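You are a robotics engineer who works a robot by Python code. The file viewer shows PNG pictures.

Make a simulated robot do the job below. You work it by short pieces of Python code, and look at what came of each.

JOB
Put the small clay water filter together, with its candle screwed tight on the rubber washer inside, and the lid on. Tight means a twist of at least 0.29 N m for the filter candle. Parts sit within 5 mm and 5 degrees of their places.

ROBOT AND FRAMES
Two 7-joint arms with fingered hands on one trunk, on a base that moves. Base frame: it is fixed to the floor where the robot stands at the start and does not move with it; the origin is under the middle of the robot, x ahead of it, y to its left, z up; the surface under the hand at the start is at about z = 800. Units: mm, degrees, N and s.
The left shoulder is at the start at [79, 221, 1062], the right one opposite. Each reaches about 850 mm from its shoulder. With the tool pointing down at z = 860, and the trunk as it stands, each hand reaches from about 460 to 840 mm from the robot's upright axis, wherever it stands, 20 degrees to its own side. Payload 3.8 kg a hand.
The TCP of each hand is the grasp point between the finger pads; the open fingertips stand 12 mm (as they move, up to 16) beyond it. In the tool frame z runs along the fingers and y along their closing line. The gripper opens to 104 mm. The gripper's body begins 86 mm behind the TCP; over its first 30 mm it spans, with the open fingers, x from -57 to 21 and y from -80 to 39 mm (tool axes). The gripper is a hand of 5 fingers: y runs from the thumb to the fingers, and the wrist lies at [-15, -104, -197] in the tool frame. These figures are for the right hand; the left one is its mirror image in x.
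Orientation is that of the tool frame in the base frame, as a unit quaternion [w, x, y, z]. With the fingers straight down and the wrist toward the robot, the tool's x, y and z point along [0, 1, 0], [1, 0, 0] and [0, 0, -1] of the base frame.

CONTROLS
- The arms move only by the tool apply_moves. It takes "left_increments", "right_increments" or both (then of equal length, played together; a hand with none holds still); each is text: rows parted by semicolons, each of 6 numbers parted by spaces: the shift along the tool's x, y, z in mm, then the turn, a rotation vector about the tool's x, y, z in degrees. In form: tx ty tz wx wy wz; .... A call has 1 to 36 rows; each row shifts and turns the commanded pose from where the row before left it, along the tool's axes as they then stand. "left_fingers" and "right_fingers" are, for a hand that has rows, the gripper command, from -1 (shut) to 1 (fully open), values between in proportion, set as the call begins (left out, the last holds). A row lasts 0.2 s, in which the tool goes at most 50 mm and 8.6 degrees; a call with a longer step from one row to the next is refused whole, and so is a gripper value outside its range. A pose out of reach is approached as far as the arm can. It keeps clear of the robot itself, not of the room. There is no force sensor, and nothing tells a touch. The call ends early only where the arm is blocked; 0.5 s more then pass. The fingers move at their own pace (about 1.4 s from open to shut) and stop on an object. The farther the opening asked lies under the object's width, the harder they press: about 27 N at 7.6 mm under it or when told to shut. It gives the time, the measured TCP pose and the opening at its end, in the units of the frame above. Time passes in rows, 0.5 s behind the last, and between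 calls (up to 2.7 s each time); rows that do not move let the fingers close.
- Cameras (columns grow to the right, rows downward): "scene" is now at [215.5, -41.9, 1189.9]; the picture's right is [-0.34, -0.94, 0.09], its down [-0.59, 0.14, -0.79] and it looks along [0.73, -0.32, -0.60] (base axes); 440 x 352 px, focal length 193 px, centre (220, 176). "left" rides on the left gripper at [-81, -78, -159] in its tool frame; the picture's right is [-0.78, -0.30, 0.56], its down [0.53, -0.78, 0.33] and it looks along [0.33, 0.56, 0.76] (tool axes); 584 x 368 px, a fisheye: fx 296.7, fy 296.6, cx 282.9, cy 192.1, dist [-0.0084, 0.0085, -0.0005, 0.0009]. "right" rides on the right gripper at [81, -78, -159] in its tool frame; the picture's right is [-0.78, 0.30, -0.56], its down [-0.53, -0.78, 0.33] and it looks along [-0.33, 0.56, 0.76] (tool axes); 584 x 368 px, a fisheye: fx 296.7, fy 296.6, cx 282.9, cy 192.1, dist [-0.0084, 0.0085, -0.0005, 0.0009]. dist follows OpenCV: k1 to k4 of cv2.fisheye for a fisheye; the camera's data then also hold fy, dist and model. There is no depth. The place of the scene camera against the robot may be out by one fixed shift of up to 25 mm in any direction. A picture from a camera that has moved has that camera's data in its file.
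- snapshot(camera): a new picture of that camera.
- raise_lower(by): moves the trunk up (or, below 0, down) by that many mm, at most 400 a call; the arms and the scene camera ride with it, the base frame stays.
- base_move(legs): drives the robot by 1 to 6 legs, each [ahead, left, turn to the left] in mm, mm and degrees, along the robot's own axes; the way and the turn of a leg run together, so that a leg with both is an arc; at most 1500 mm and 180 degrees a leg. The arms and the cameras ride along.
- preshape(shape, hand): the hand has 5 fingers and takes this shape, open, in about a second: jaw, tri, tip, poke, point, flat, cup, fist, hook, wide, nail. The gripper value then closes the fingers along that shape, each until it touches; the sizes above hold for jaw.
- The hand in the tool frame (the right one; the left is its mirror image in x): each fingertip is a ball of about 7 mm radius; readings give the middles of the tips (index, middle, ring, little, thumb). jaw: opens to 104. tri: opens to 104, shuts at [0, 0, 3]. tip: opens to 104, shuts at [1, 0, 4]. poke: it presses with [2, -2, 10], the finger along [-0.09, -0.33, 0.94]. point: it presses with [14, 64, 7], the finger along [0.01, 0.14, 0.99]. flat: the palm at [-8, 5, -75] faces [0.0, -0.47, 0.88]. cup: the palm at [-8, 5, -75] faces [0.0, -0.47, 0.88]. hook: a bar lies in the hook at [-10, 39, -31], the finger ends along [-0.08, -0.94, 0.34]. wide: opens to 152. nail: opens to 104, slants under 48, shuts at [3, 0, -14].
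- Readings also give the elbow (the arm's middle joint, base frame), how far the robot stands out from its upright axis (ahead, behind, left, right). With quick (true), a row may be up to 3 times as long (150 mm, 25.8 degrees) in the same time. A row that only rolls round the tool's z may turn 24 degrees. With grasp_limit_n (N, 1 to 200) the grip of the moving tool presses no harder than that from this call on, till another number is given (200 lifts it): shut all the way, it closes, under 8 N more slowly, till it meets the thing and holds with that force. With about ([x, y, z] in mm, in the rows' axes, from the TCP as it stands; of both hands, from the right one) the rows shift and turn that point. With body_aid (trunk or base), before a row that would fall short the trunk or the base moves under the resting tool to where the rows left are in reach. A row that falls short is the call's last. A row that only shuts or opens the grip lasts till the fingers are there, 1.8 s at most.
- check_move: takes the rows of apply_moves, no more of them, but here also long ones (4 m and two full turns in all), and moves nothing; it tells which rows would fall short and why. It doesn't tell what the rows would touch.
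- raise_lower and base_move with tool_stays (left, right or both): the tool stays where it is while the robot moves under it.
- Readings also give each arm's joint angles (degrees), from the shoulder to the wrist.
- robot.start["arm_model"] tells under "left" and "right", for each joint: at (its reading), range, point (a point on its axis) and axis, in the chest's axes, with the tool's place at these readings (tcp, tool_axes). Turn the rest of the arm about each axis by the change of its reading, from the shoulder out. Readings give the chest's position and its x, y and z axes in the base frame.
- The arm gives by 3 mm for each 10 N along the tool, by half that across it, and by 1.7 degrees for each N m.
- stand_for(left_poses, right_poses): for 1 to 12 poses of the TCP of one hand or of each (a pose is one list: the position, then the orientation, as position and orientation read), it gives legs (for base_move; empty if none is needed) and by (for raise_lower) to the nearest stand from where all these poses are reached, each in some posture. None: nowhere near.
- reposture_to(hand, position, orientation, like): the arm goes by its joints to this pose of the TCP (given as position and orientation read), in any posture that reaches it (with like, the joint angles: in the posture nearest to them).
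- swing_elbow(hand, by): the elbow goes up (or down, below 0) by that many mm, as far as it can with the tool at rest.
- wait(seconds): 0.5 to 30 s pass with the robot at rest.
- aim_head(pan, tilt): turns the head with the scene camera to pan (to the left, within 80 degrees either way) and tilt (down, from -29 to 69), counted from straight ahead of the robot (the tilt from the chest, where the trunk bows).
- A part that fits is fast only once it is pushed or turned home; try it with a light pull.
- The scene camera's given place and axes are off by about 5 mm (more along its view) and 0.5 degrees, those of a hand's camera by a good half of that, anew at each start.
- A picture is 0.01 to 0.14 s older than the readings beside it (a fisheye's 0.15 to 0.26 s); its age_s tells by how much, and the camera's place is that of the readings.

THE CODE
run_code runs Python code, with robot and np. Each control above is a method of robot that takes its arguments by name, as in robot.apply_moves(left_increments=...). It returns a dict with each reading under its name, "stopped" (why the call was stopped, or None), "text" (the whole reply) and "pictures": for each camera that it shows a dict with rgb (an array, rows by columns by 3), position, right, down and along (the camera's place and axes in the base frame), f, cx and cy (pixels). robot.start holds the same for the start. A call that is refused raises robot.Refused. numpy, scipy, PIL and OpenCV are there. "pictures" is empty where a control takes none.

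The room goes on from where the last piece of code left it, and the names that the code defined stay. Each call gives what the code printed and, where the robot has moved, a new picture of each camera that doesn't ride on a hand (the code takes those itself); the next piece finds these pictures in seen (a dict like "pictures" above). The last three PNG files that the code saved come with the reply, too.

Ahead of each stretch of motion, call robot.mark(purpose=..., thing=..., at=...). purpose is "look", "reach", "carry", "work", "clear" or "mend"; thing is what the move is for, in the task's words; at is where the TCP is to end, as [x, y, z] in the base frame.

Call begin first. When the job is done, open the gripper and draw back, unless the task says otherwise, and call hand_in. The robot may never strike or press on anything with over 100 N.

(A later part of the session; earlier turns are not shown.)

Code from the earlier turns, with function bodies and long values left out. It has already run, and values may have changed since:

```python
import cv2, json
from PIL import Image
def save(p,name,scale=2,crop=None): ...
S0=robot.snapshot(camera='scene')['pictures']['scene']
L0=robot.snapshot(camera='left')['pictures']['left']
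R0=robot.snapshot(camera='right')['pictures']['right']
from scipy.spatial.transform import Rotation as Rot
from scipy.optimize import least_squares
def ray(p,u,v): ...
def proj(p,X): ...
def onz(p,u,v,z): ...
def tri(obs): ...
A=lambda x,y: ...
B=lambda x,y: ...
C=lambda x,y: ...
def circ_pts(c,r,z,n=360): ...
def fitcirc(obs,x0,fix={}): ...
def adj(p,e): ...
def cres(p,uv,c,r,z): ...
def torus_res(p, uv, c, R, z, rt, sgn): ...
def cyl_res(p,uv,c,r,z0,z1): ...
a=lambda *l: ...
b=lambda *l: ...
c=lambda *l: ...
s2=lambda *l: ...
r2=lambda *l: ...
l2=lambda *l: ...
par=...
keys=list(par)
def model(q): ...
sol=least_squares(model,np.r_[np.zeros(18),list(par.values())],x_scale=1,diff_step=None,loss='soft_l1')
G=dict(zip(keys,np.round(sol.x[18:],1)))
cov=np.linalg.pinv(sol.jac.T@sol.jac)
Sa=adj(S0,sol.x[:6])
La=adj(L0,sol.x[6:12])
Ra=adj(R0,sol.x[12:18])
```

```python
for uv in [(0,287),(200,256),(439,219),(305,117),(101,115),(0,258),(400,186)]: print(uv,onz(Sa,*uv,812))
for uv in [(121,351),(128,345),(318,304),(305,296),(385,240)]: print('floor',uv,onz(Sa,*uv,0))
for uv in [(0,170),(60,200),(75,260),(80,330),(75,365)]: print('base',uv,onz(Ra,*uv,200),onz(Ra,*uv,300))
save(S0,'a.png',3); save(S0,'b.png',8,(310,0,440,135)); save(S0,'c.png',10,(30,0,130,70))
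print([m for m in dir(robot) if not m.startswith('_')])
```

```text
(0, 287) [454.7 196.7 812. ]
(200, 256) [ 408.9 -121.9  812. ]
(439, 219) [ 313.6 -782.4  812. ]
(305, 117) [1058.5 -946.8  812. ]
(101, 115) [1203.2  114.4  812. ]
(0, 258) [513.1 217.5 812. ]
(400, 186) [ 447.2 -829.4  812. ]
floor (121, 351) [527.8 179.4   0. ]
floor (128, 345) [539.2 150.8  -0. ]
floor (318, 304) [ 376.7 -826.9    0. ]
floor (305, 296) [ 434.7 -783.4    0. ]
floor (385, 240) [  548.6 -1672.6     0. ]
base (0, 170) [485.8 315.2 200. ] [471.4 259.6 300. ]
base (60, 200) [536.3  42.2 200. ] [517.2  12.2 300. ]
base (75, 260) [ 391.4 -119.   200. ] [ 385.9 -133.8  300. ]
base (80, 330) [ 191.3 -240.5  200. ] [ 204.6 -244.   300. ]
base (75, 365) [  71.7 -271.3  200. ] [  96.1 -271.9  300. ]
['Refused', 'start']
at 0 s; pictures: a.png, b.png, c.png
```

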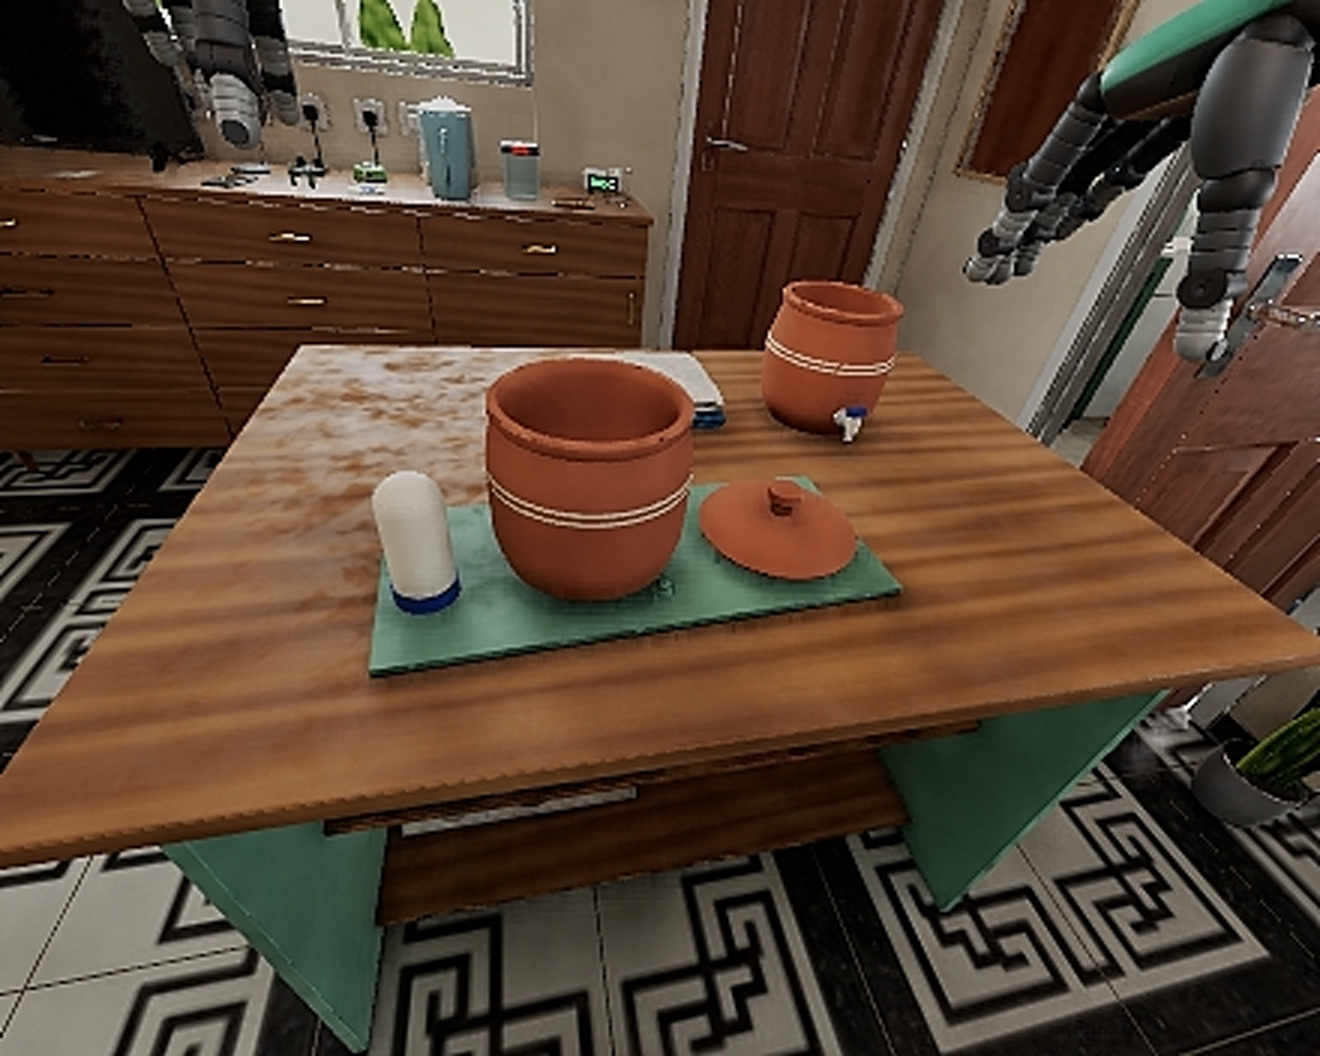

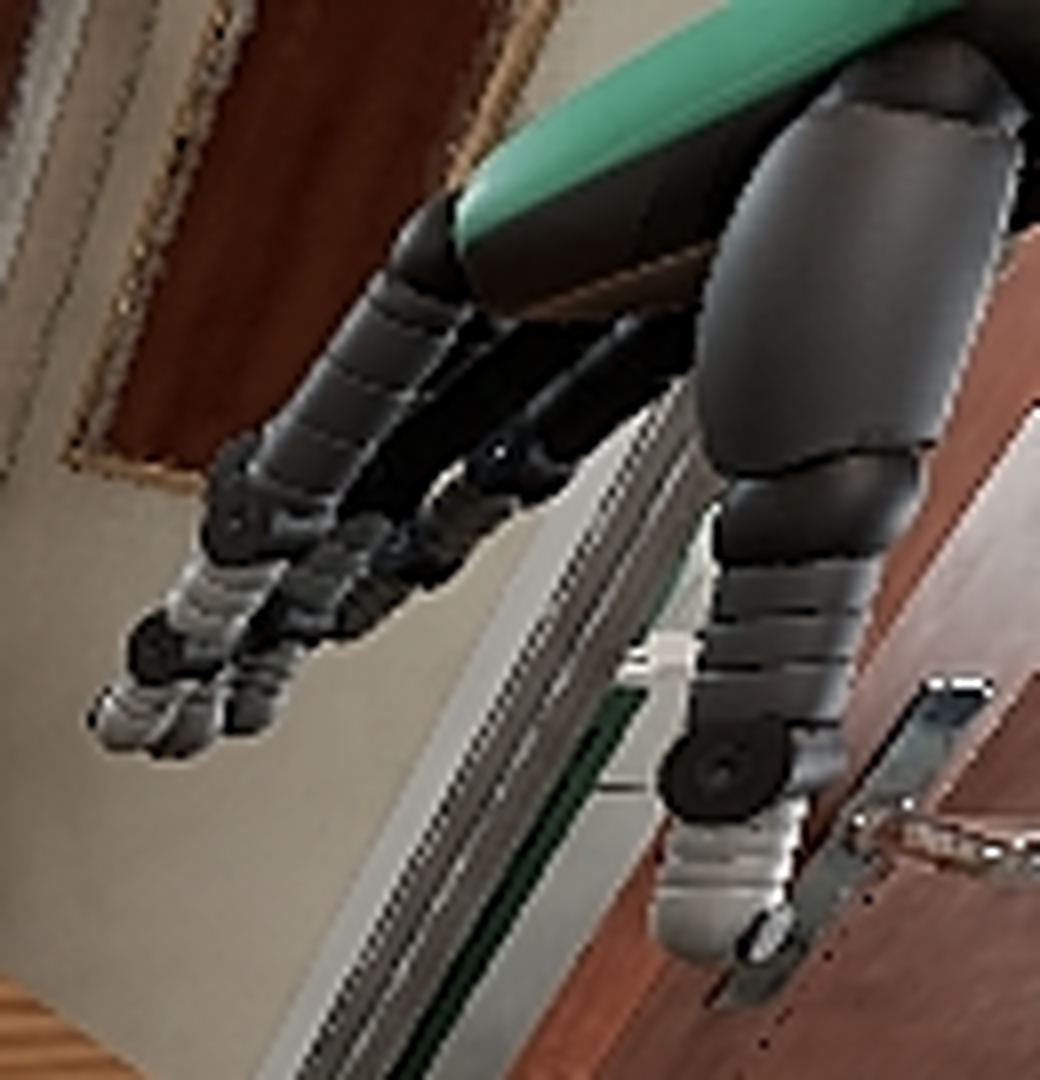

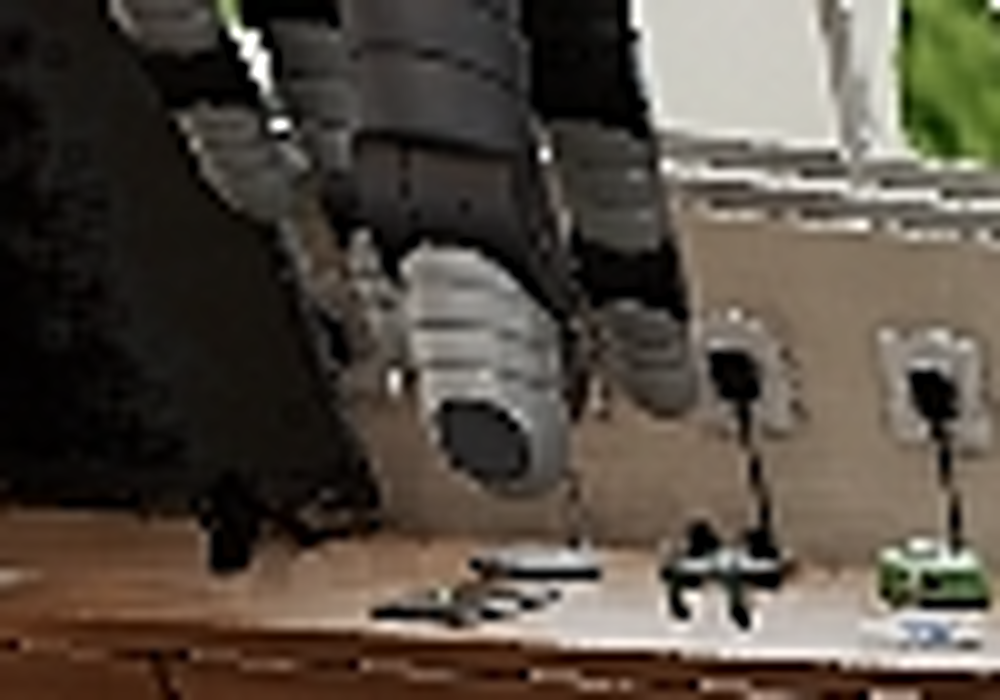

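```python
def q2R(q): return Rot.from_quat([q[1],q[2],q[3],q[0]]).as_matrix()
def R2q(R):
    q=Rot.from_matrix(R).as_quat(); return [float(q[3]),float(q[0]),float(q[1]),float(q[2])]
st=robot.start
def totool(p,pos,R):
    q=dict(p); q['position']=R.T@(p['position']-pos)
    for k in('right','down','along'): q[k]=R.T@p[k]
    return q
Rt=totool(R0,np.array(st['right_position']),q2R(st['right_orientation']))
Lt=totool(L0,np.array(st['left_position']),q2R(st['left_orientation']))
print(Rt['position'],Lt['position'])
ax0=np.array([-15,-71.3,-153.4]); ad=np.array([0,.602,.7987])
for uv in [(1010,495),(1040,480),(1065,474),(1110,482),(1140,500),(1168,520)]:
    d=ray(Rt,uv[0]/2,uv[1]/2); s=np.linspace(-60,100,641); P=ax0+np.outer(s,ad)-Rt['position']; al=P@d; dist=np.linalg.norm(P-np.outer(al,d),axis=1); i=dist.argmin(); print(uv,s[i],dist[i].round(1),Rt['position']+d*al[i])
im=cv2.resize(R0['rgb'],None,fx=2.5,fy=2.5,interpolation=cv2.INTER_CUBIC)
for t in st['right_fingertips']:
    u=proj(Rt,t)[0]*2.5; rr=7/np.linalg.norm(np.array(t)-Rt['position'])*297*2.5; cv2.circle(im,tuple(int(x) for x in u),int(rr),(255,255,0),1)
for s in (0,10,20,30,40):
    t=np.linspace(0,2*np.pi,200); e1=np.array([1,0,0]); e2=np.cross(ad,e1)
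    P=ax0+s*ad+32*(np.outer(np.cos(t),e1)+np.outer(np.sin(t),e2))
    cv2.polylines(im,[np.int32(proj(Rt,P)*2.5)],True,(255,0,0) if s else (0,0,255),1)
Image.fromarray(im).save('a.png')
im=cv2.resize(L0['rgb'],None,fx=2.5,fy=2.5,interpolation=cv2.INTER_CUBIC)
for t in st['left_fingertips']:
    u=proj(Lt,t)[0]*2.5; rr=7/np.linalg.norm(np.array(t)-Lt['position'])*297*2.5; cv2.circle(im,tuple(int(x) for x in u),int(rr),(255,255,0),1)
Image.fromarray(im).save('b.png')
```

```text
[  81.4  -79.4 -159.4] [ -81.5  -80.  -160.5]
(1010, 495) 39.0 23.1 [  -8.8  -30.1 -135.7]
(1040, 480) 34.0 27.1 [  -6.6  -30.3 -141.8]
(1065, 474) 29.5 29.3 [  -5.2  -31.4 -146.4]
(1110, 482) 21.5 30.6 [  -4.5  -35.4 -153.5]
(1140, 500) 16.0 29.7 [  -5.   -39.3 -157.5]
(1168, 520) 10.75 28.6 [  -5.7  -43.2 -161.1]
at 0 s; pictures: a.png, b.png
```

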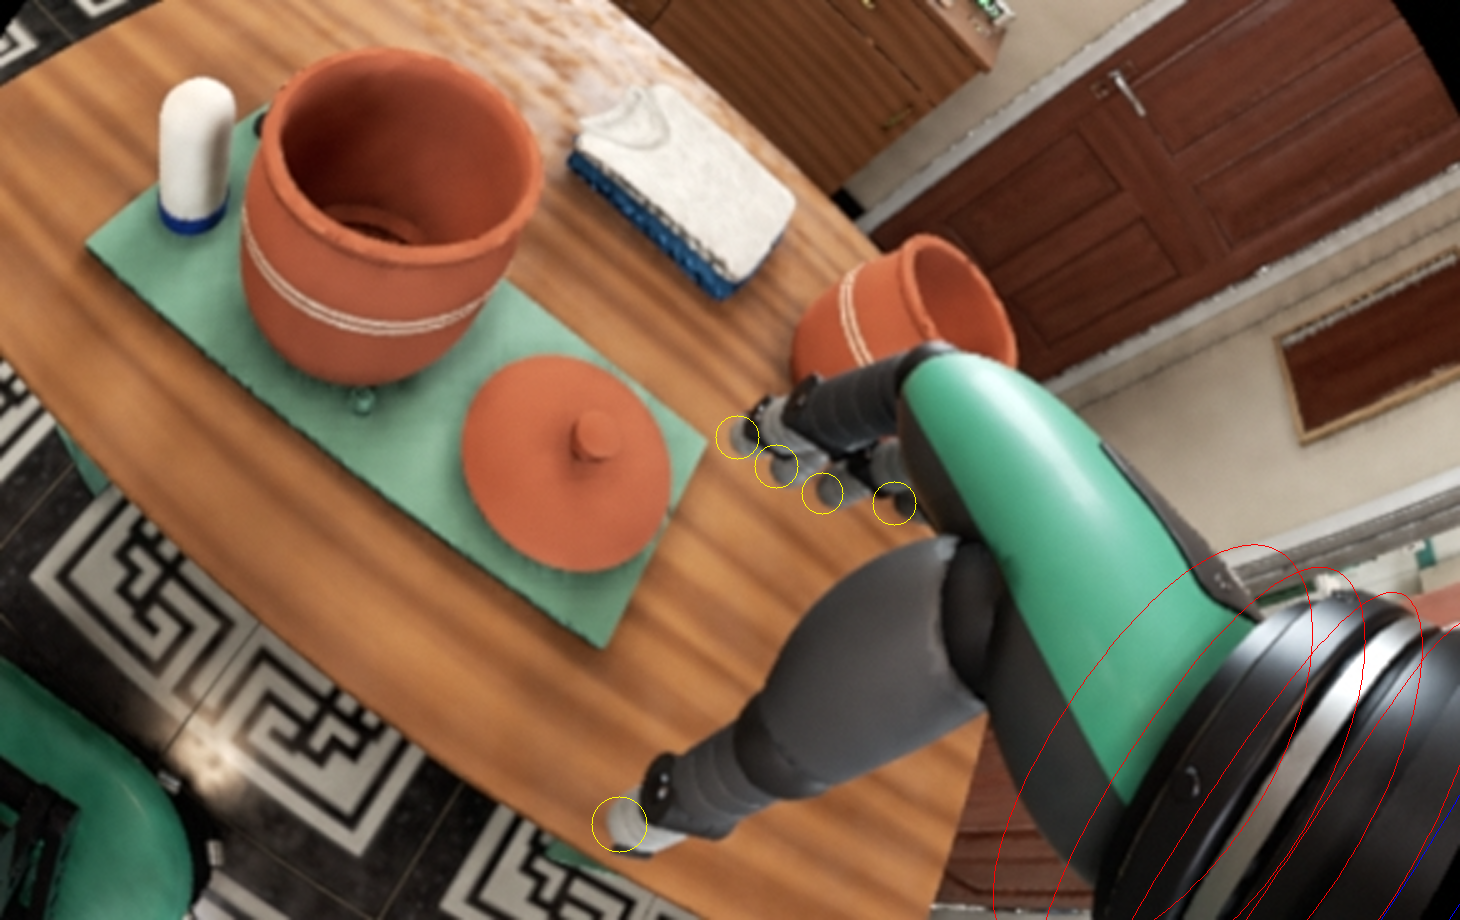

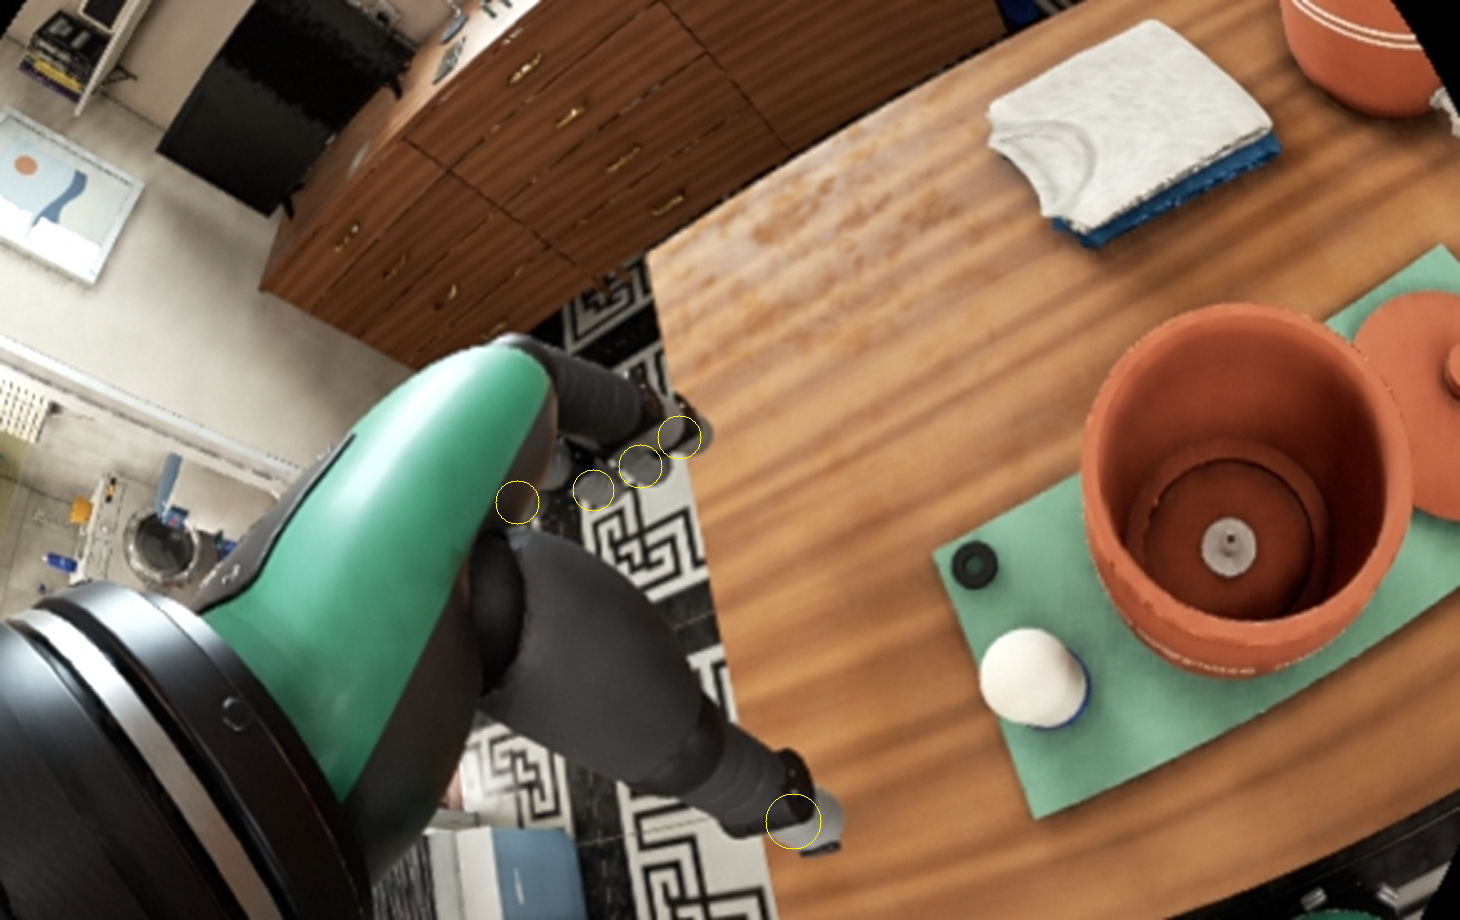

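```python
from scipy.spatial.transform import Slerp
def ori(psi,tx=0,ty=0):
    # tool z down, tool y at base angle psi; then lean about tool x and tool y
    p=np.radians(psi); y=np.array([np.cos(p),np.sin(p),0]); z=np.array([0,0,-1.]); x=np.cross(y,z)
    return np.c_[x,y,z]@Rot.from_rotvec(np.radians([tx,ty,0])).as_matrix()
cmd={'left':(np.array(st['left_position'],float),ori(0)),'right':(np.array(st['right_position'],float),ori(0))}
def rows_from(start,poses):
    p,R=start; out=[]
    for p2,R2 in poses:
        t=R.T@(np.array(p2)-p); w=np.degrees(Rot.from_matrix(R.T@R2).as_rotvec()); out.append(np.r_[t,w]); p,R=np.array(p2,float),R2
    return np.array(out)
def txt(rows): return '; '.join(' '.join('%.3f'%v for v in r) for r in rows)
def ease(n):
    # trapezoid-like speed profile
    w=np.ones(n); k=min(2,n//3)
    for i in range(k): w[i]=w[-1-i]=(i+1)/(k+1)
    return np.cumsum(w)/w.sum()
def path(start,wps,vmax=40,wmax=7.5,rnd=0,n=None):
    P=[np.array(start[0],float)]+[np.array(w[0],float) for w in wps]; Rs=[start[1]]+[w[1] for w in wps]
    T=[0]
    for i in range(1,len(P)):
        T.append(T[-1]+max(np.linalg.norm(P[i]-P[i-1])/vmax,np.degrees(Rot.from_matrix(Rs[i-1].T@Rs[i]).magnitude())/wmax,1e-3))
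    T=np.array(T); sl=Slerp(T,Rot.from_matrix(np.array(Rs))); P=np.array(P)
    if n is None:
        n=1
        while np.diff(np.r_[0,ease(n)]).max()*T[-1]>1.0001: n+=1
    ts=np.minimum(ease(n)*T[-1],T[-1]); f=lambda t:np.array([np.interp(t,T,P[:,k]) for k in range(3)])
    out=[]
    for t in ts:
        h=min(rnd,t,T[-1]-t); p=np.mean([f(t+d) for d in np.linspace(-h,h,9)],axis=0) if h>0 else f(t)
        out.append((p,sl(t).as_matrix()))
    return out
def gap2val(g,full=104): return float(np.clip(2*g/full-1,-1,1))
last=dict(st)
def meas(h,r=None):
    r=r or last; return np.array(r[h+'_position'],float),q2R(r[h+'_orientation'])
def report(r,hands):
    print('t',r['clock'],'stopped',r['stopped'],'chest',r['chest position'],'base',r['robot x, y, heading'])
    for h in hands:
        p,R=meas(h,r); print(h,p,'err',p-cmd[h][0],'rot err(base)',np.round(np.degrees(Rot.from_matrix(R@cmd[h][1].T).as_rotvec()),2).tolist(),'gap',r[h+'_finger_gap'],'\n  tips',r[h+'_fingertips'],'\n  q',r[h+'_joint angles'],'elbow',r[h+'_elbow'])
def go(left=None,right=None,**kw):
    global last
    args={}; ps={'left':left,'right':right}
    n=max(len(v) for v in ps.values() if v)
    for h,v in ps.items():
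        if v:
            v=list(v)+[v[-1]]*(n-len(v)); args[h+'_increments']=txt(rows_from(cmd[h],v))
    r=robot.apply_moves(**args,**kw); last=r
    for h,v in ps.items():
        if v: cmd[h]=(np.array(v[-1][0],float),v[-1][1])
    report(r,[h for h in ps if ps[h]])
    if r['stopped']: print(r['text'])
    return r
def chk(left=None,right=None,**kw):
    args={}
    for h,v in {'left':left,'right':right}.items():
        if v: args[h+'_increments']=txt(rows_from(cmd[h],v))
    r=robot.check_move(**args,**kw); print(r['text']); return r
PICS=[]
def snap(c,tag=''):
    r=robot.snapshot(camera=c); p=r['pictures'][c]; p['cam']=c; p['tag']=tag
    if c!='scene':
        src=r if c+'_position' in r else last
        p['tool']=meas(c,src); p['tips']=np.array(src[c+'_fingertips']); p['cmd']=cmd[c]
    PICS.append(p); return p
W=np.array([699,-20,820.]); PC=np.array([615,-171,0.])
r=chk(left=[(W+[0,0,80],ori(-75)),(W+[0,0,8],ori(-75)),(W+[0,0,190],ori(-75)),(PC+[0,0,1010],ori(-75)),(PC+[0,0,850],ori(-75,-12,0))])
for sgn in (1,-1):
    r=chk(left=[(PC+[0,0,1010],ori(0)),(PC+[0,0,912],ori(0))]+[(PC+[0,0,912],ori(sgn*a_)) for a_ in range(15,241,15)])
print(ori(0,-12,0)@np.array([15,-104,-197]),ori(0,0,8)@np.array([15,-104,-197]))
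```

```text
left hand would fall short: row 1, 2, 3, 4, 5 (row 1: joint 7 at its end (1 is at the shoulder); short by 116.0 mm and 34.0 degrees; another posture of the arm reaches the last pose; with body_aid the robot looks for a place from which the rows are in reach)
left fingertips at the last pose, as now bent (base frame): [[623.0, -227.0, 860.0], [640.0, -224.0, 859.0], [656.0, -220.0, 863.0], [669.0, -209.0, 881.0], [599.0, -115.0, 836.0]]
left hand would fall short: row 4, 5, 6, 7, 8, 9, 10, 11, 12, 13, 14, 15, 16, 17, 18 (row 4: joint 2 at its end (1 is at the shoulder); short by 1.0 mm and 6.0 degrees; no clear posture reaches the last pose from here; it does with the base 100.0 mm ahead and 0.0 to the left and the trunk moved by -150.0; it does with the tool turned by [-15.0, -26.0, 0.0] degrees about the base axes; with body_aid the robot looks for a place from which the rows are in reach)
left fingertips at the last pose, as now bent (base frame): [[580.0, -218.0, 909.0], [594.0, -227.0, 908.0], [608.0, -236.0, 912.0], [623.0, -241.0, 931.0], [643.0, -119.0, 911.0]]
left hand would fall short: row 6, 7, 8, 9, 10, 11, 12, 13, 14, 15, 16, 17, 18 (row 6: joint 7 at its end (1 is at the shoulder); short by 0.0 mm and 7.0 degrees; no clear posture reaches the last pose from here; it does with the base 141.0 mm ahead and -141.0 to the left; with body_aid the robot looks for a place from which the rows are in reach)
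left fingertips at the last pose, as now bent (base frame): [[590.0, -117.0, 910.0], [575.0, -125.0, 909.0], [560.0, -133.0, 913.0], [548.0, -143.0, 931.0], [643.0, -222.0, 911.0]]
[-142.7   15.   171.1] [-104.   -12.6  197.2]
at 0 s; pictures: scene
```

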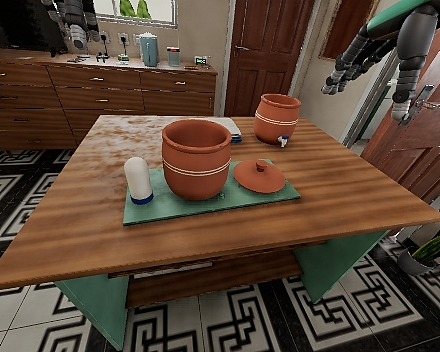

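```python
AM=st['arm_model']
def fk(h,q,chest=None,full=False):
    m=AM[h]; R=np.eye(3); t=np.zeros(3); pts=[]
    for i in range(7):
        a_=np.array(m['axis'][i]); a_=a_/np.linalg.norm(a_); p=np.array(m['point'][i]); pts.append(R@p+t)
        Ri=Rot.from_rotvec(a_*np.radians(q[i]-m['at'][i])).as_matrix(); t=R@(p-Ri@p)+t; R=R@Ri
    cp,cR=chest if chest is not None else (np.array(last['chest position']),np.array(last['chest axes']).T)
    P=cp+cR@(R@np.array(m['tcp'])+t); RR=cR@R@np.array(m['tool_axes']).T
    if full: return P,RR,[cp+cR@x for x in pts]
    return P,RR
def ik(h,P,R,q0,chest=None,margin=3,wreg=0.02):
    rg=np.array(AM[h]['range']); lo,hi=rg[:,0]+margin,rg[:,1]-margin
    def f(q):
        p,r=fk(h,q,chest); return np.r_[p-P,np.degrees(Rot.from_matrix(r@R.T).as_rotvec())*4,wreg*(q-q0)]
    s=least_squares(f,np.clip(q0,lo+.01,hi-.01),bounds=(lo,hi),max_nfev=60)
    return s.x,np.linalg.norm(s.fun[:6])
print(fk('left',st['left_joint angles'])[0],fk('right',st['right_joint angles'])[0])
rng=np.random.default_rng(0)
def allik(h,P,R,n=25,chest=None):
    rg=np.array(AM[h]['range']); out=[]
    for i in range(n):
        q,e=ik(h,P,R,rng.uniform(rg[:,0],rg[:,1]),chest,wreg=0.005)
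        if e<1: out.append(q)
    return out
for name,P,psis in [('washer',W+[0,0,8],(-90,-60,-30)),('pot',PC+[0,0,912],(30,0,-30,-60,-90,-120,-150))]:
  for psi in psis:
    s=allik('left',P,ori(psi),14); print(name,psi,len(s))
    for q in sorted(s,key=lambda q:(q[5]>0,q[2]))[::2]: print('    ',np.round(q),np.round(fk('left',q,full=True)[2][3]))
```

```text
[ 610.8    8.2 1142. ] [ 410.9 -358.8 1106.8]
washer -90 0
washer -60 4
     [ 85.   3. -49.  43.  67. -69. -34.] [362. 214. 986.]
     [ 117.    1. -137.   43.  -16.   43.  132.] [ 368.  207. 1108.]
washer -30 5
     [ 97.  14. -84.  60.  70. -55.  20.] [ 368.  261. 1028.]
     [ 84.   9. -59.  60.  51. -65.  13.] [358. 243. 974.]
     [ 106.   13. -101.   60.  -96.   47. -158.] [ 370.  260. 1068.]
pot 30 0
pot 0 6
     [ 126.  -15. -115.   56.   89.  -65.   74.] [ 339.  121. 1154.]
     [ 96. -14. -69.  56.  37. -88.  62.] [ 355.  125. 1036.]
     [ 86. -20. -51.  56.  15. -93.  53.] [338. 101. 996.]
pot -30 5
     [ 91.  -7. -61.  63.  44. -78.  31.] [ 361.  158. 1012.]
     [ 77. -20. -35.  63.  16. -86.  16.] [328. 105. 959.]
     [ 120.   -4. -104.   63.  -93.   54. -138.] [ 360.  174. 1132.]
pot -60 9
     [110.  -2. -91.  54.  99. -56.  -5.] [ 368.  182. 1092.]
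     [105.  -2. -81.  54.  88. -61.  -5.] [ 369.  180. 1069.]
     [ 84. -14. -39.  54.  45. -80. -14.] [348. 131. 987.]
     [ 123.   -5. -115.   54.  -52.   45.  169.] [ 356.  169. 1144.]
     [ 123.   -5. -115.   54.  -52.   45.  169.] [ 356.  169. 1144.]
pot -90 3
     [109. -20. -91.  14. 125. -74. -59.] [ 342.   93. 1085.]
     [109. -20. -92.  14. -54.  73. 121.] [ 342.   93. 1085.]
pot -120 0
pot -150 0
at 0 s; pictures: none, as the robot has not moved
```

```python
ch0=(np.array(st['chest position']),np.array(st['chest axes']).T)
def chest_at(x,y,hd=0,dz=0):
    Rz=Rot.from_euler('z',hd,degrees=True).as_matrix(); return (np.array([x,y,dz])+Rz@ch0[0],Rz@ch0[1])
def rng_psi(h,P,q0,chest,psi0=0):
    q,e=ik(h,P,ori(psi0),np.array(q0,float),chest)
    if e>1: return None
    out=[]
    for sg in (1,-1):
        qq=q; psi=psi0
        while abs(psi-psi0)<300:
            q2,e=ik(h,P,ori(psi+sg*10),qq,chest)
            if e>1 or np.abs(q2-qq).max()>40 or q2[3]<18: break
            qq=q2; psi+=sg*10
        out.append((psi,np.round(qq).tolist()))
    return out
qL=[91,-7,-61,63,44,-78,31]; qR=st['right_joint angles']
for bx,by in [(0,0),(100,-170),(80,-330),(130,-330)]:
    ch=chest_at(bx,by); print('base',bx,by)
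    print('  L',rng_psi('left',PC+[0,0,912],qL,ch,-30)); print('  R',rng_psi('right',PC+[0,0,912],qR,ch,20))
r=chk(right=[(PC+[0,0,1010],ori(0)),(PC+[0,0,912],ori(0))]+[(PC+[0,0,912],ori(a_)) for a_ in range(15,181,15)])
r=chk(right=[(PC+[0,0,1010],ori(0)),(PC+[0,0,912],ori(0))]+[(PC+[0,0,912],ori(-a_)) for a_ in range(15,181,15)])
```

```text
base 0 0
  L [(10, [95.0, -19.0, -65.0, 50.0, 30.0, -93.0, 68.0]), (-80, [95.0, -14.0, -50.0, 37.0, 72.0, -77.0, -38.0])]
  R [(130, [107.0, 16.0, -82.0, 27.0, 118.0, -112.0, -111.0]), (-120, [124.0, 3.0, -131.0, 45.0, 114.0, -112.0, 148.0])]
base 100 -170
  L [(120, [134.0, -13.0, -133.0, 56.0, 137.0, -109.0, 169.0]), (-200, [129.0, -13.0, -139.0, 44.0, 159.0, -112.0, -161.0])]
  R None
base 80 -330
  L [(130, [138.0, 10.0, -137.0, 72.0, 131.0, -105.0, 169.0]), (-200, [130.0, 14.0, -130.0, 62.0, 138.0, -112.0, -166.0])]
  R None
base 130 -330
  L [(120, [146.0, 14.0, -138.0, 92.0, 129.0, -99.0, 169.0]), (-220, [132.0, 23.0, -120.0, 85.0, 125.0, -112.0, -169.0])]
  R None
right hand would fall short: row 10, 11, 12, 13, 14 (row 10: joint 1, 2 at its end (1 is at the shoulder); short by 1.0 mm and 16.0 degrees; no clear posture reaches the last pose from here; it does with the base 100.0 mm ahead and 0.0 to the left; it does with the tool turned by [0.0, -30.0, 0.0] degrees about the base axes; with body_aid the robot looks for a place from which the rows are in reach)
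right fingertips at the last pose, as now bent (base frame): [[557.0, -177.0, 909.0], [556.0, -160.0, 908.0], [556.0, -143.0, 912.0], [558.0, -128.0, 931.0], [674.0, -171.0, 910.0]]
right hand would fall short: row 6, 7, 8, 9, 10, 11, 12, 13, 14 (row 6: joint 1, 2 at its end (1 is at the shoulder); short by 1.0 mm and 7.0 degrees; no clear posture reaches the last pose from here; it does with the base 100.0 mm ahead and 0.0 to the left; it does with the tool turned by [0.0, -30.0, 0.0] degrees about the base axes; with body_aid the robot looks for a place from which the rows are in reach)
right fingertips at the last pose, as now bent (base frame): [[557.0, -177.0, 909.0], [556.0, -160.0, 908.0], [556.0, -143.0, 912.0], [558.0, -128.0, 931.0], [674.0, -171.0, 910.0]]
at 0 s; pictures: scene
```

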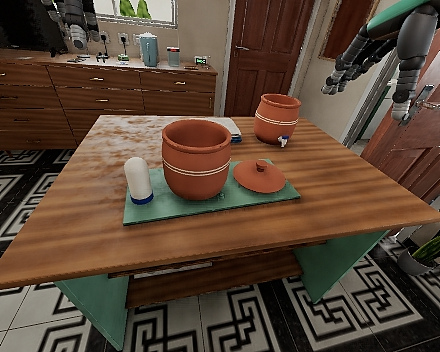

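```python
LP=np.array([870,-588,0.])
def rimgrip(c,z,hd,pitch,r=73):
    h=np.radians(hd); lat=np.array([-np.sin(h),np.cos(h),0]); c=np.array([c[0],c[1],z])
    Rp=Rot.from_rotvec(-np.radians(pitch)*lat).as_matrix()
    return (c+r*lat,Rp@ori(hd-90)),(c-r*lat,Rp@ori(hd+90))
pl=lambda p:[float(x) for x in p[0]]+R2q(p[1])
for hd in (-8,-25):
  for pitch in (0,30,45,60):
    g1=rimgrip(LP,1110,hd,pitch); g2=rimgrip(LP,1145,hd,pitch)
    r=robot.stand_for(left_poses=[pl(g1[0]),pl(g2[0])],right_poses=[pl(g1[1]),pl(g2[1])]); print(hd,pitch,r['text'])
def gam(p,name,scale,crop,g=0.5):
    q=dict(p); q['rgb']=np.uint8(255*(p['rgb']/255.)**g); save(q,name,scale,crop)
gam(R0,'a.png',5,(0,200,200,368)); gam(L0,'b.png',8,(464,300,584,368))
```

```text
-8 0 legs: None
by: None
-8 30 legs: [[300.0, -300.0, 0.0], [0.0, 0.0, -15.0]]
by: 0.0
-8 45 legs: [[300.0, -300.0, 0.0], [0.0, 0.0, -15.0]]
by: 0.0
-8 60 legs: [[300.0, -300.0, 0.0]]
by: 0.0
-25 0 legs: None
by: None
-25 30 legs: [[300.0, -300.0, 0.0], [0.0, 0.0, -15.0]]
by: 0.0
-25 45 legs: [[300.0, -300.0, 0.0], [0.0, 0.0, -15.0]]
by: 0.0
-25 60 legs: [[300.0, -300.0, 0.0], [0.0, 0.0, -15.0]]
by: 0.0
at 0 s; pictures: scene, a.png, b.png
```

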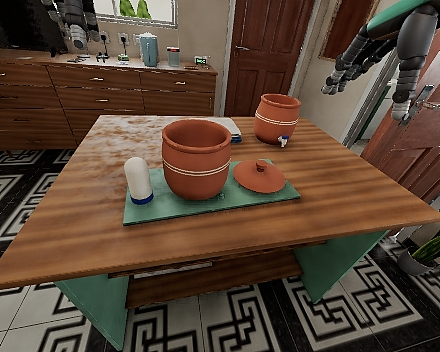

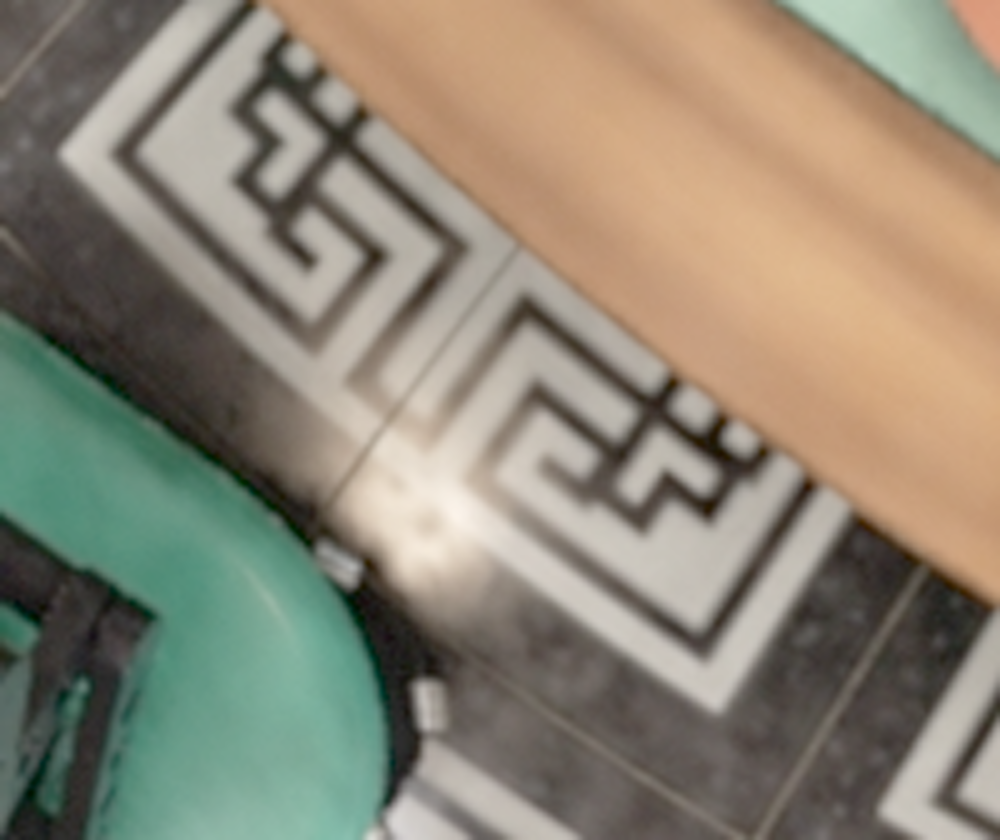

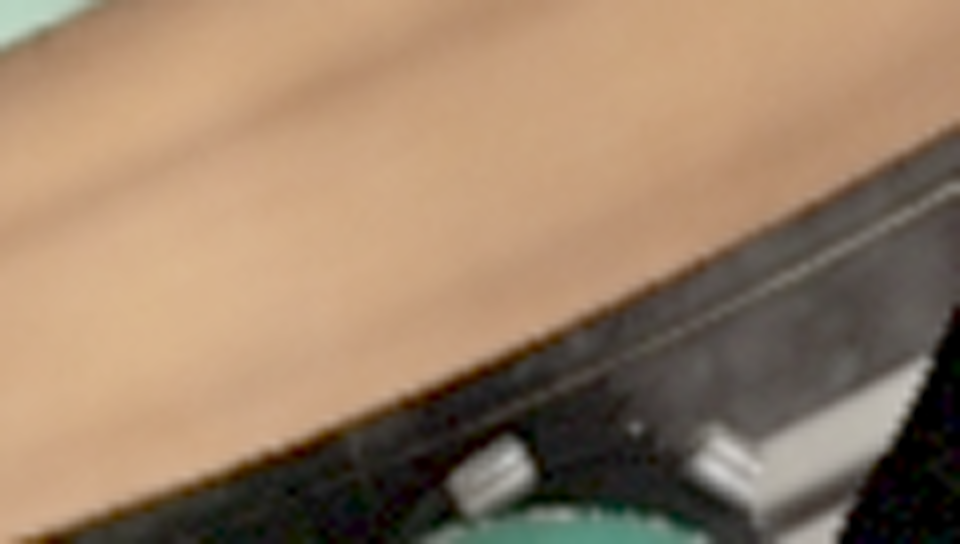

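```python
robot.mark(purpose='look',thing='room between the robot and the table')
r=robot.aim_head(pan=0,tilt=62); last=r; print(r['text'])
S1=snap('scene'); print({k:v for k,v in S1.items() if k!='rgb'}); gam(S1,'a.png',3,None,0.7)
```

```text
clock: 1.4
left_position: [612.5, 7.5, 1141.5]
left_orientation: [0.001, 0.707, 0.707, 0.0]
left_finger_gap: 103.6
left_shape: jaw
left_fingertips: [[-5.9, 58.3, 3.0], [10.6, 58.9, 3.6], [28.2, 59.9, 0.8], [43.6, 57.0, -19.5], [0.6, -59.0, 1.6]]
left_joint angles: [126.6, 13.6, -73.4, 68.3, -108.0, 96.6, -128.3]
left_elbow: [342.0, 261.3, 1182.6]
right_position: [411.9, -359.1, 1107.3]
right_orientation: [0.0, 0.707, 0.707, 0.0]
right_finger_gap: 103.7
right_shape: jaw
right_fingertips: [[5.8, 58.9, 2.8], [-10.8, 59.8, 4.1], [-27.9, 58.9, 0.5], [-42.6, 57.1, -18.3], [0.3, -59.0, 1.6]]
right_joint angles: [53.7, 110.4, -2.5, 119.3, 108.1, -80.4, 26.8]
right_elbow: [36.0, -495.9, 1158.7]
trunk travel left (down, up): [-150.0, 306.0]
robot x, y, heading: [-5.3, 1.5, -0.1]
stands out: [688.0, 316.0, 338.0, 571.0]
chest position: [40.3, -0.4, 1071.2]
chest axes: [[0.97, 0.0, -0.243], [0.0, 1.0, 0.0001], [0.243, -0.0001, 0.97]]
head pan, tilt: [0.0, 62.0]
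{'position': array([ 167.1,   -0.1, 1132.7]), 'right': array([ 0., -1., -0.]), 'down': array([-1. , -0. , -0.2]), 'along': array([ 0.2,  0. , -1. ]), 'f': 193.4, 'cx': 220.0, 'cy': 176.0, 'age_s': 0.022, 'cam': 'scene', 'tag': ''}
at 1 s; pictures: scene, a.png
```

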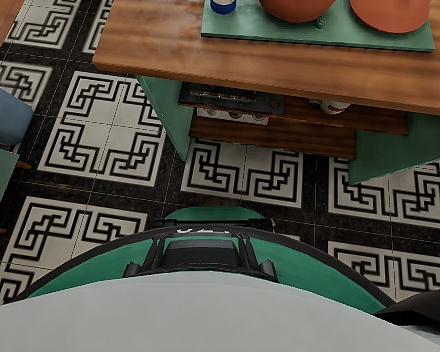

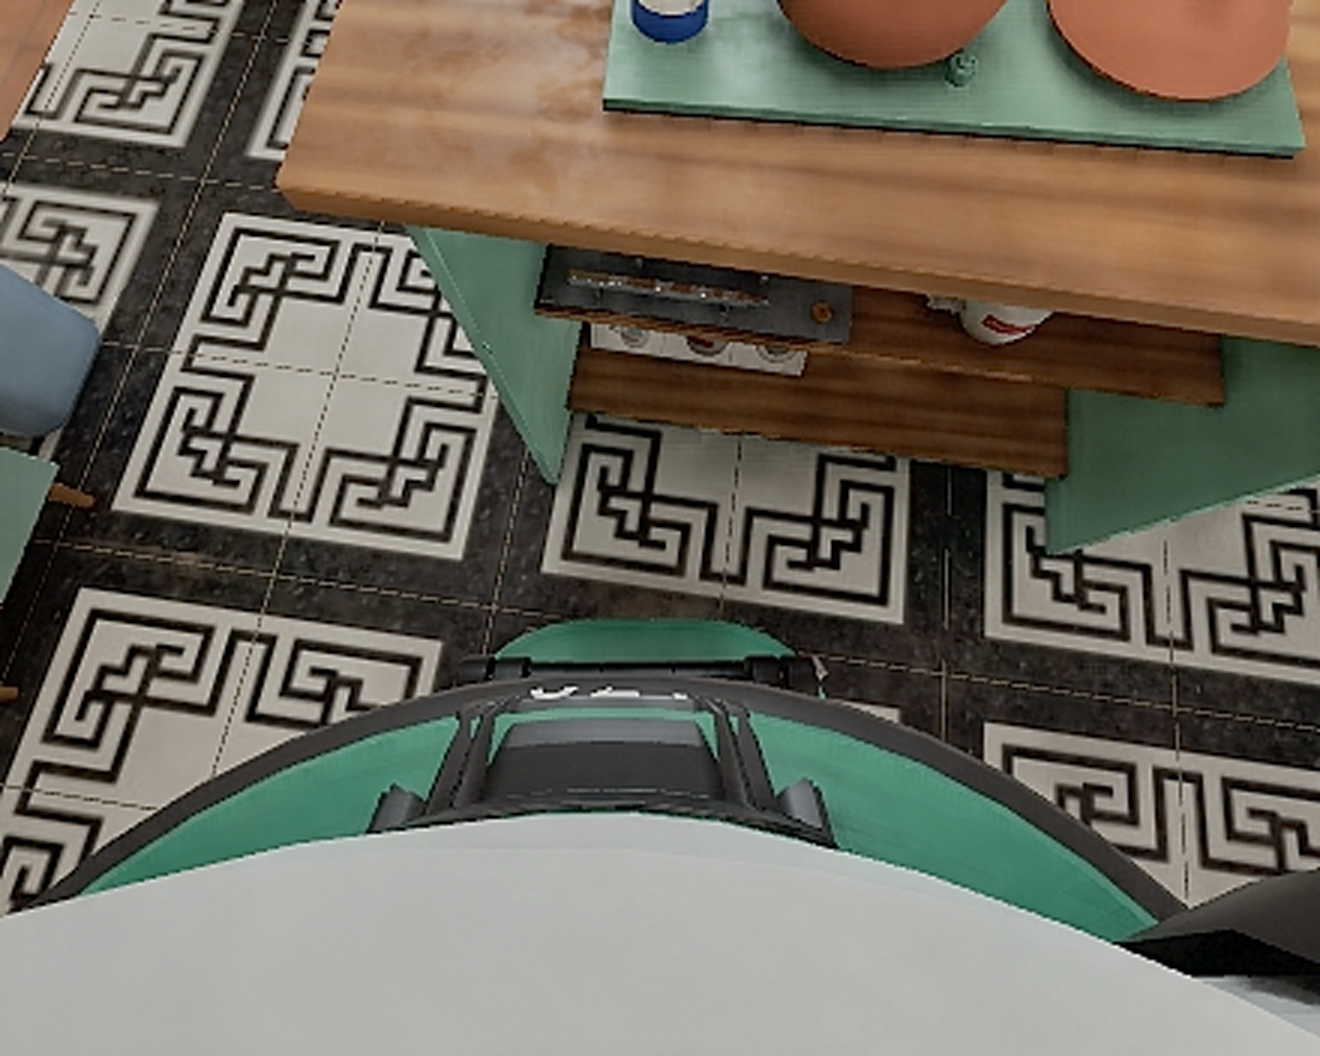

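```python
np.set_printoptions(precision=1,suppress=True)
S1a=dict(S1); S1a['position']=S1['position']+sol.x[:3]
for nm,p in (('raw',S1),('shift',S1a)):
    print(nm)
    print(' matNL',onz(p,603/3,101/3,820),'matNR',onz(p,1305/3,149/3,820))
    E1=onz(p,277/3,182/3,812);E2=onz(p,1319/3,314/3,812); print(' edge',E1,E2)
    FLp=onz(p,556/3,486/3,0);FRp=onz(p,1048/3,553/3,0); print(' panels',FLp,FRp)
    e=(E2-E1)/np.linalg.norm(E2-E1); n=np.array([-e[1],e[0],0]); print(' n',np.round(n,3).tolist(),'edge n',E1@n,'panel n',FLp@n,FRp@n,'s',FLp@e,FRp@e,'LP',LP@n,LP@e)
    for uv,Pp in [((1222,402),FRp),((1066,475),FRp),((535,308),FLp),((567,407),FLp)]:
        d=ray(p,uv[0]/3,uv[1]/3); X=p['position']+d*((Pp-p['position'])@e)/(d@e); print('  shelf',X,'n',X@n)
    for z in (250,300,400,600,800): print('  body',z,onz(p,215,620/3,z),onz(p,215,660/3,z))
for uv in [(0,263),(30,281),(60,303),(76,340),(76,360),(30,323),(17,313),(68,313),(86,341)]:
    print(uv,[onz(Ra,*uv,z).round().tolist() for z in (100,200,300,400)])
save(S1,'a.png',12,(290,0,360,45))
```

```text
raw
 matNL [544.   38.8 820. ] matNR [ 503.8 -427.5  820. ]
 edge [485.2 256.2 812. ] [ 385.2 -413.1  812. ]
 panels [537.4 213.3   0. ] [ 397.7 -772.     0. ]
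 n [0.989, -0.148, 0.0] edge n 442.03681765755346 panel n 499.9250768941416 507.4335103882099 s -290.4403749961525 704.6931309749763 LP 947.3654489555752 452.92682204215
  shelf [ 537.4 -792.9  381. ] n 648.7319784942088
  shelf [ 541.6 -793.5   56.8] n 652.9428678221946
  shelf [700.7 188.9 362.9] n 665.055911700391
  shelf [692.5 190.2  43. ] n 656.8140828459655
  body 250 [243.6  22.8 250. ] [184.8  22.4 250. ]
  body 300 [239.3  21.5 300. ] [183.8  21.1 300. ]
  body 400 [230.6  18.9 400. ] [181.8  18.6 400. ]
  body 600 [213.3  13.7 600. ] [177.8  13.5 600. ]
  body 800 [195.9   8.5 800. ] [173.8   8.4 800. ]
shift
 matNL [518.7  26.1 820. ] matNR [ 480.8 -414.6  820. ]
 edge [463.7 231.9 812. ] [ 369.  -401.6  812. ]
 panels [527.2 199.5   0. ] [ 389.7 -770.8    0. ]
 n [0.989, -0.148, 0.0] edge n 424.3064352067492 panel n 491.9451879143565 499.3397368842135 s -275.27985104196983 704.7599198719097 LP 947.3654489555753 452.9268220421499
  shelf [ 527.3 -791.4  375.2] n 638.495053715745
  shelf [ 531.4 -792.    56. ] n 642.642074178407
  shelf [688.1 175.5 357.4] n 654.571392884114
  shelf [680.  176.7  42.3] n 646.4545723631126
  body 250 [237.6  11.7 250. ] [179.9  11.4 250. ]
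  body 300 [233.3  10.4 300. ] [178.9  10.1 300. ]
  body 400 [224.6   7.9 400. ] [176.9   7.5 400. ]
  body 600 [207.3   2.7 600. ] [172.9   2.5 600. ]
  body 800 [189.9  -2.5 800. ] [168.9  -2.6 800. ]
(0, 263) [[218.0, 148.0, 100.0], [227.0, 112.0, 200.0], [237.0, 75.0, 300.0], [247.0, 39.0, 400.0]]
(30, 281) [[232.0, 10.0, 100.0], [241.0, -15.0, 200.0], [250.0, -39.0, 300.0], [258.0, -64.0, 400.0]]
(60, 303) [[227.0, -128.0, 100.0], [236.0, -141.0, 200.0], [245.0, -154.0, 300.0], [254.0, -167.0, 400.0]]
(76, 340) [[136.0, -239.0, 100.0], [153.0, -242.0, 200.0], [170.0, -245.0, 300.0], [187.0, -249.0, 400.0]]
(76, 360) [[67.0, -267.0, 100.0], [90.0, -268.0, 200.0], [112.0, -269.0, 300.0], [135.0, -270.0, 400.0]]
(30, 323) [[98.0, -59.0, 100.0], [118.0, -78.0, 200.0], [138.0, -97.0, 300.0], [158.0, -115.0, 400.0]]
(17, 313) [[101.0, 1.0, 100.0], [121.0, -23.0, 200.0], [141.0, -47.0, 300.0], [161.0, -71.0, 400.0]]
(68, 313) [[211.0, -171.0, 100.0], [221.0, -180.0, 200.0], [232.0, -189.0, 300.0], [242.0, -198.0, 400.0]]
(86, 341) [[152.0, -273.0, 100.0], [168.0, -274.0, 200.0], [183.0, -274.0, 300.0], [199.0, -274.0, 400.0]]
at 1 s; pictures: a.png
```

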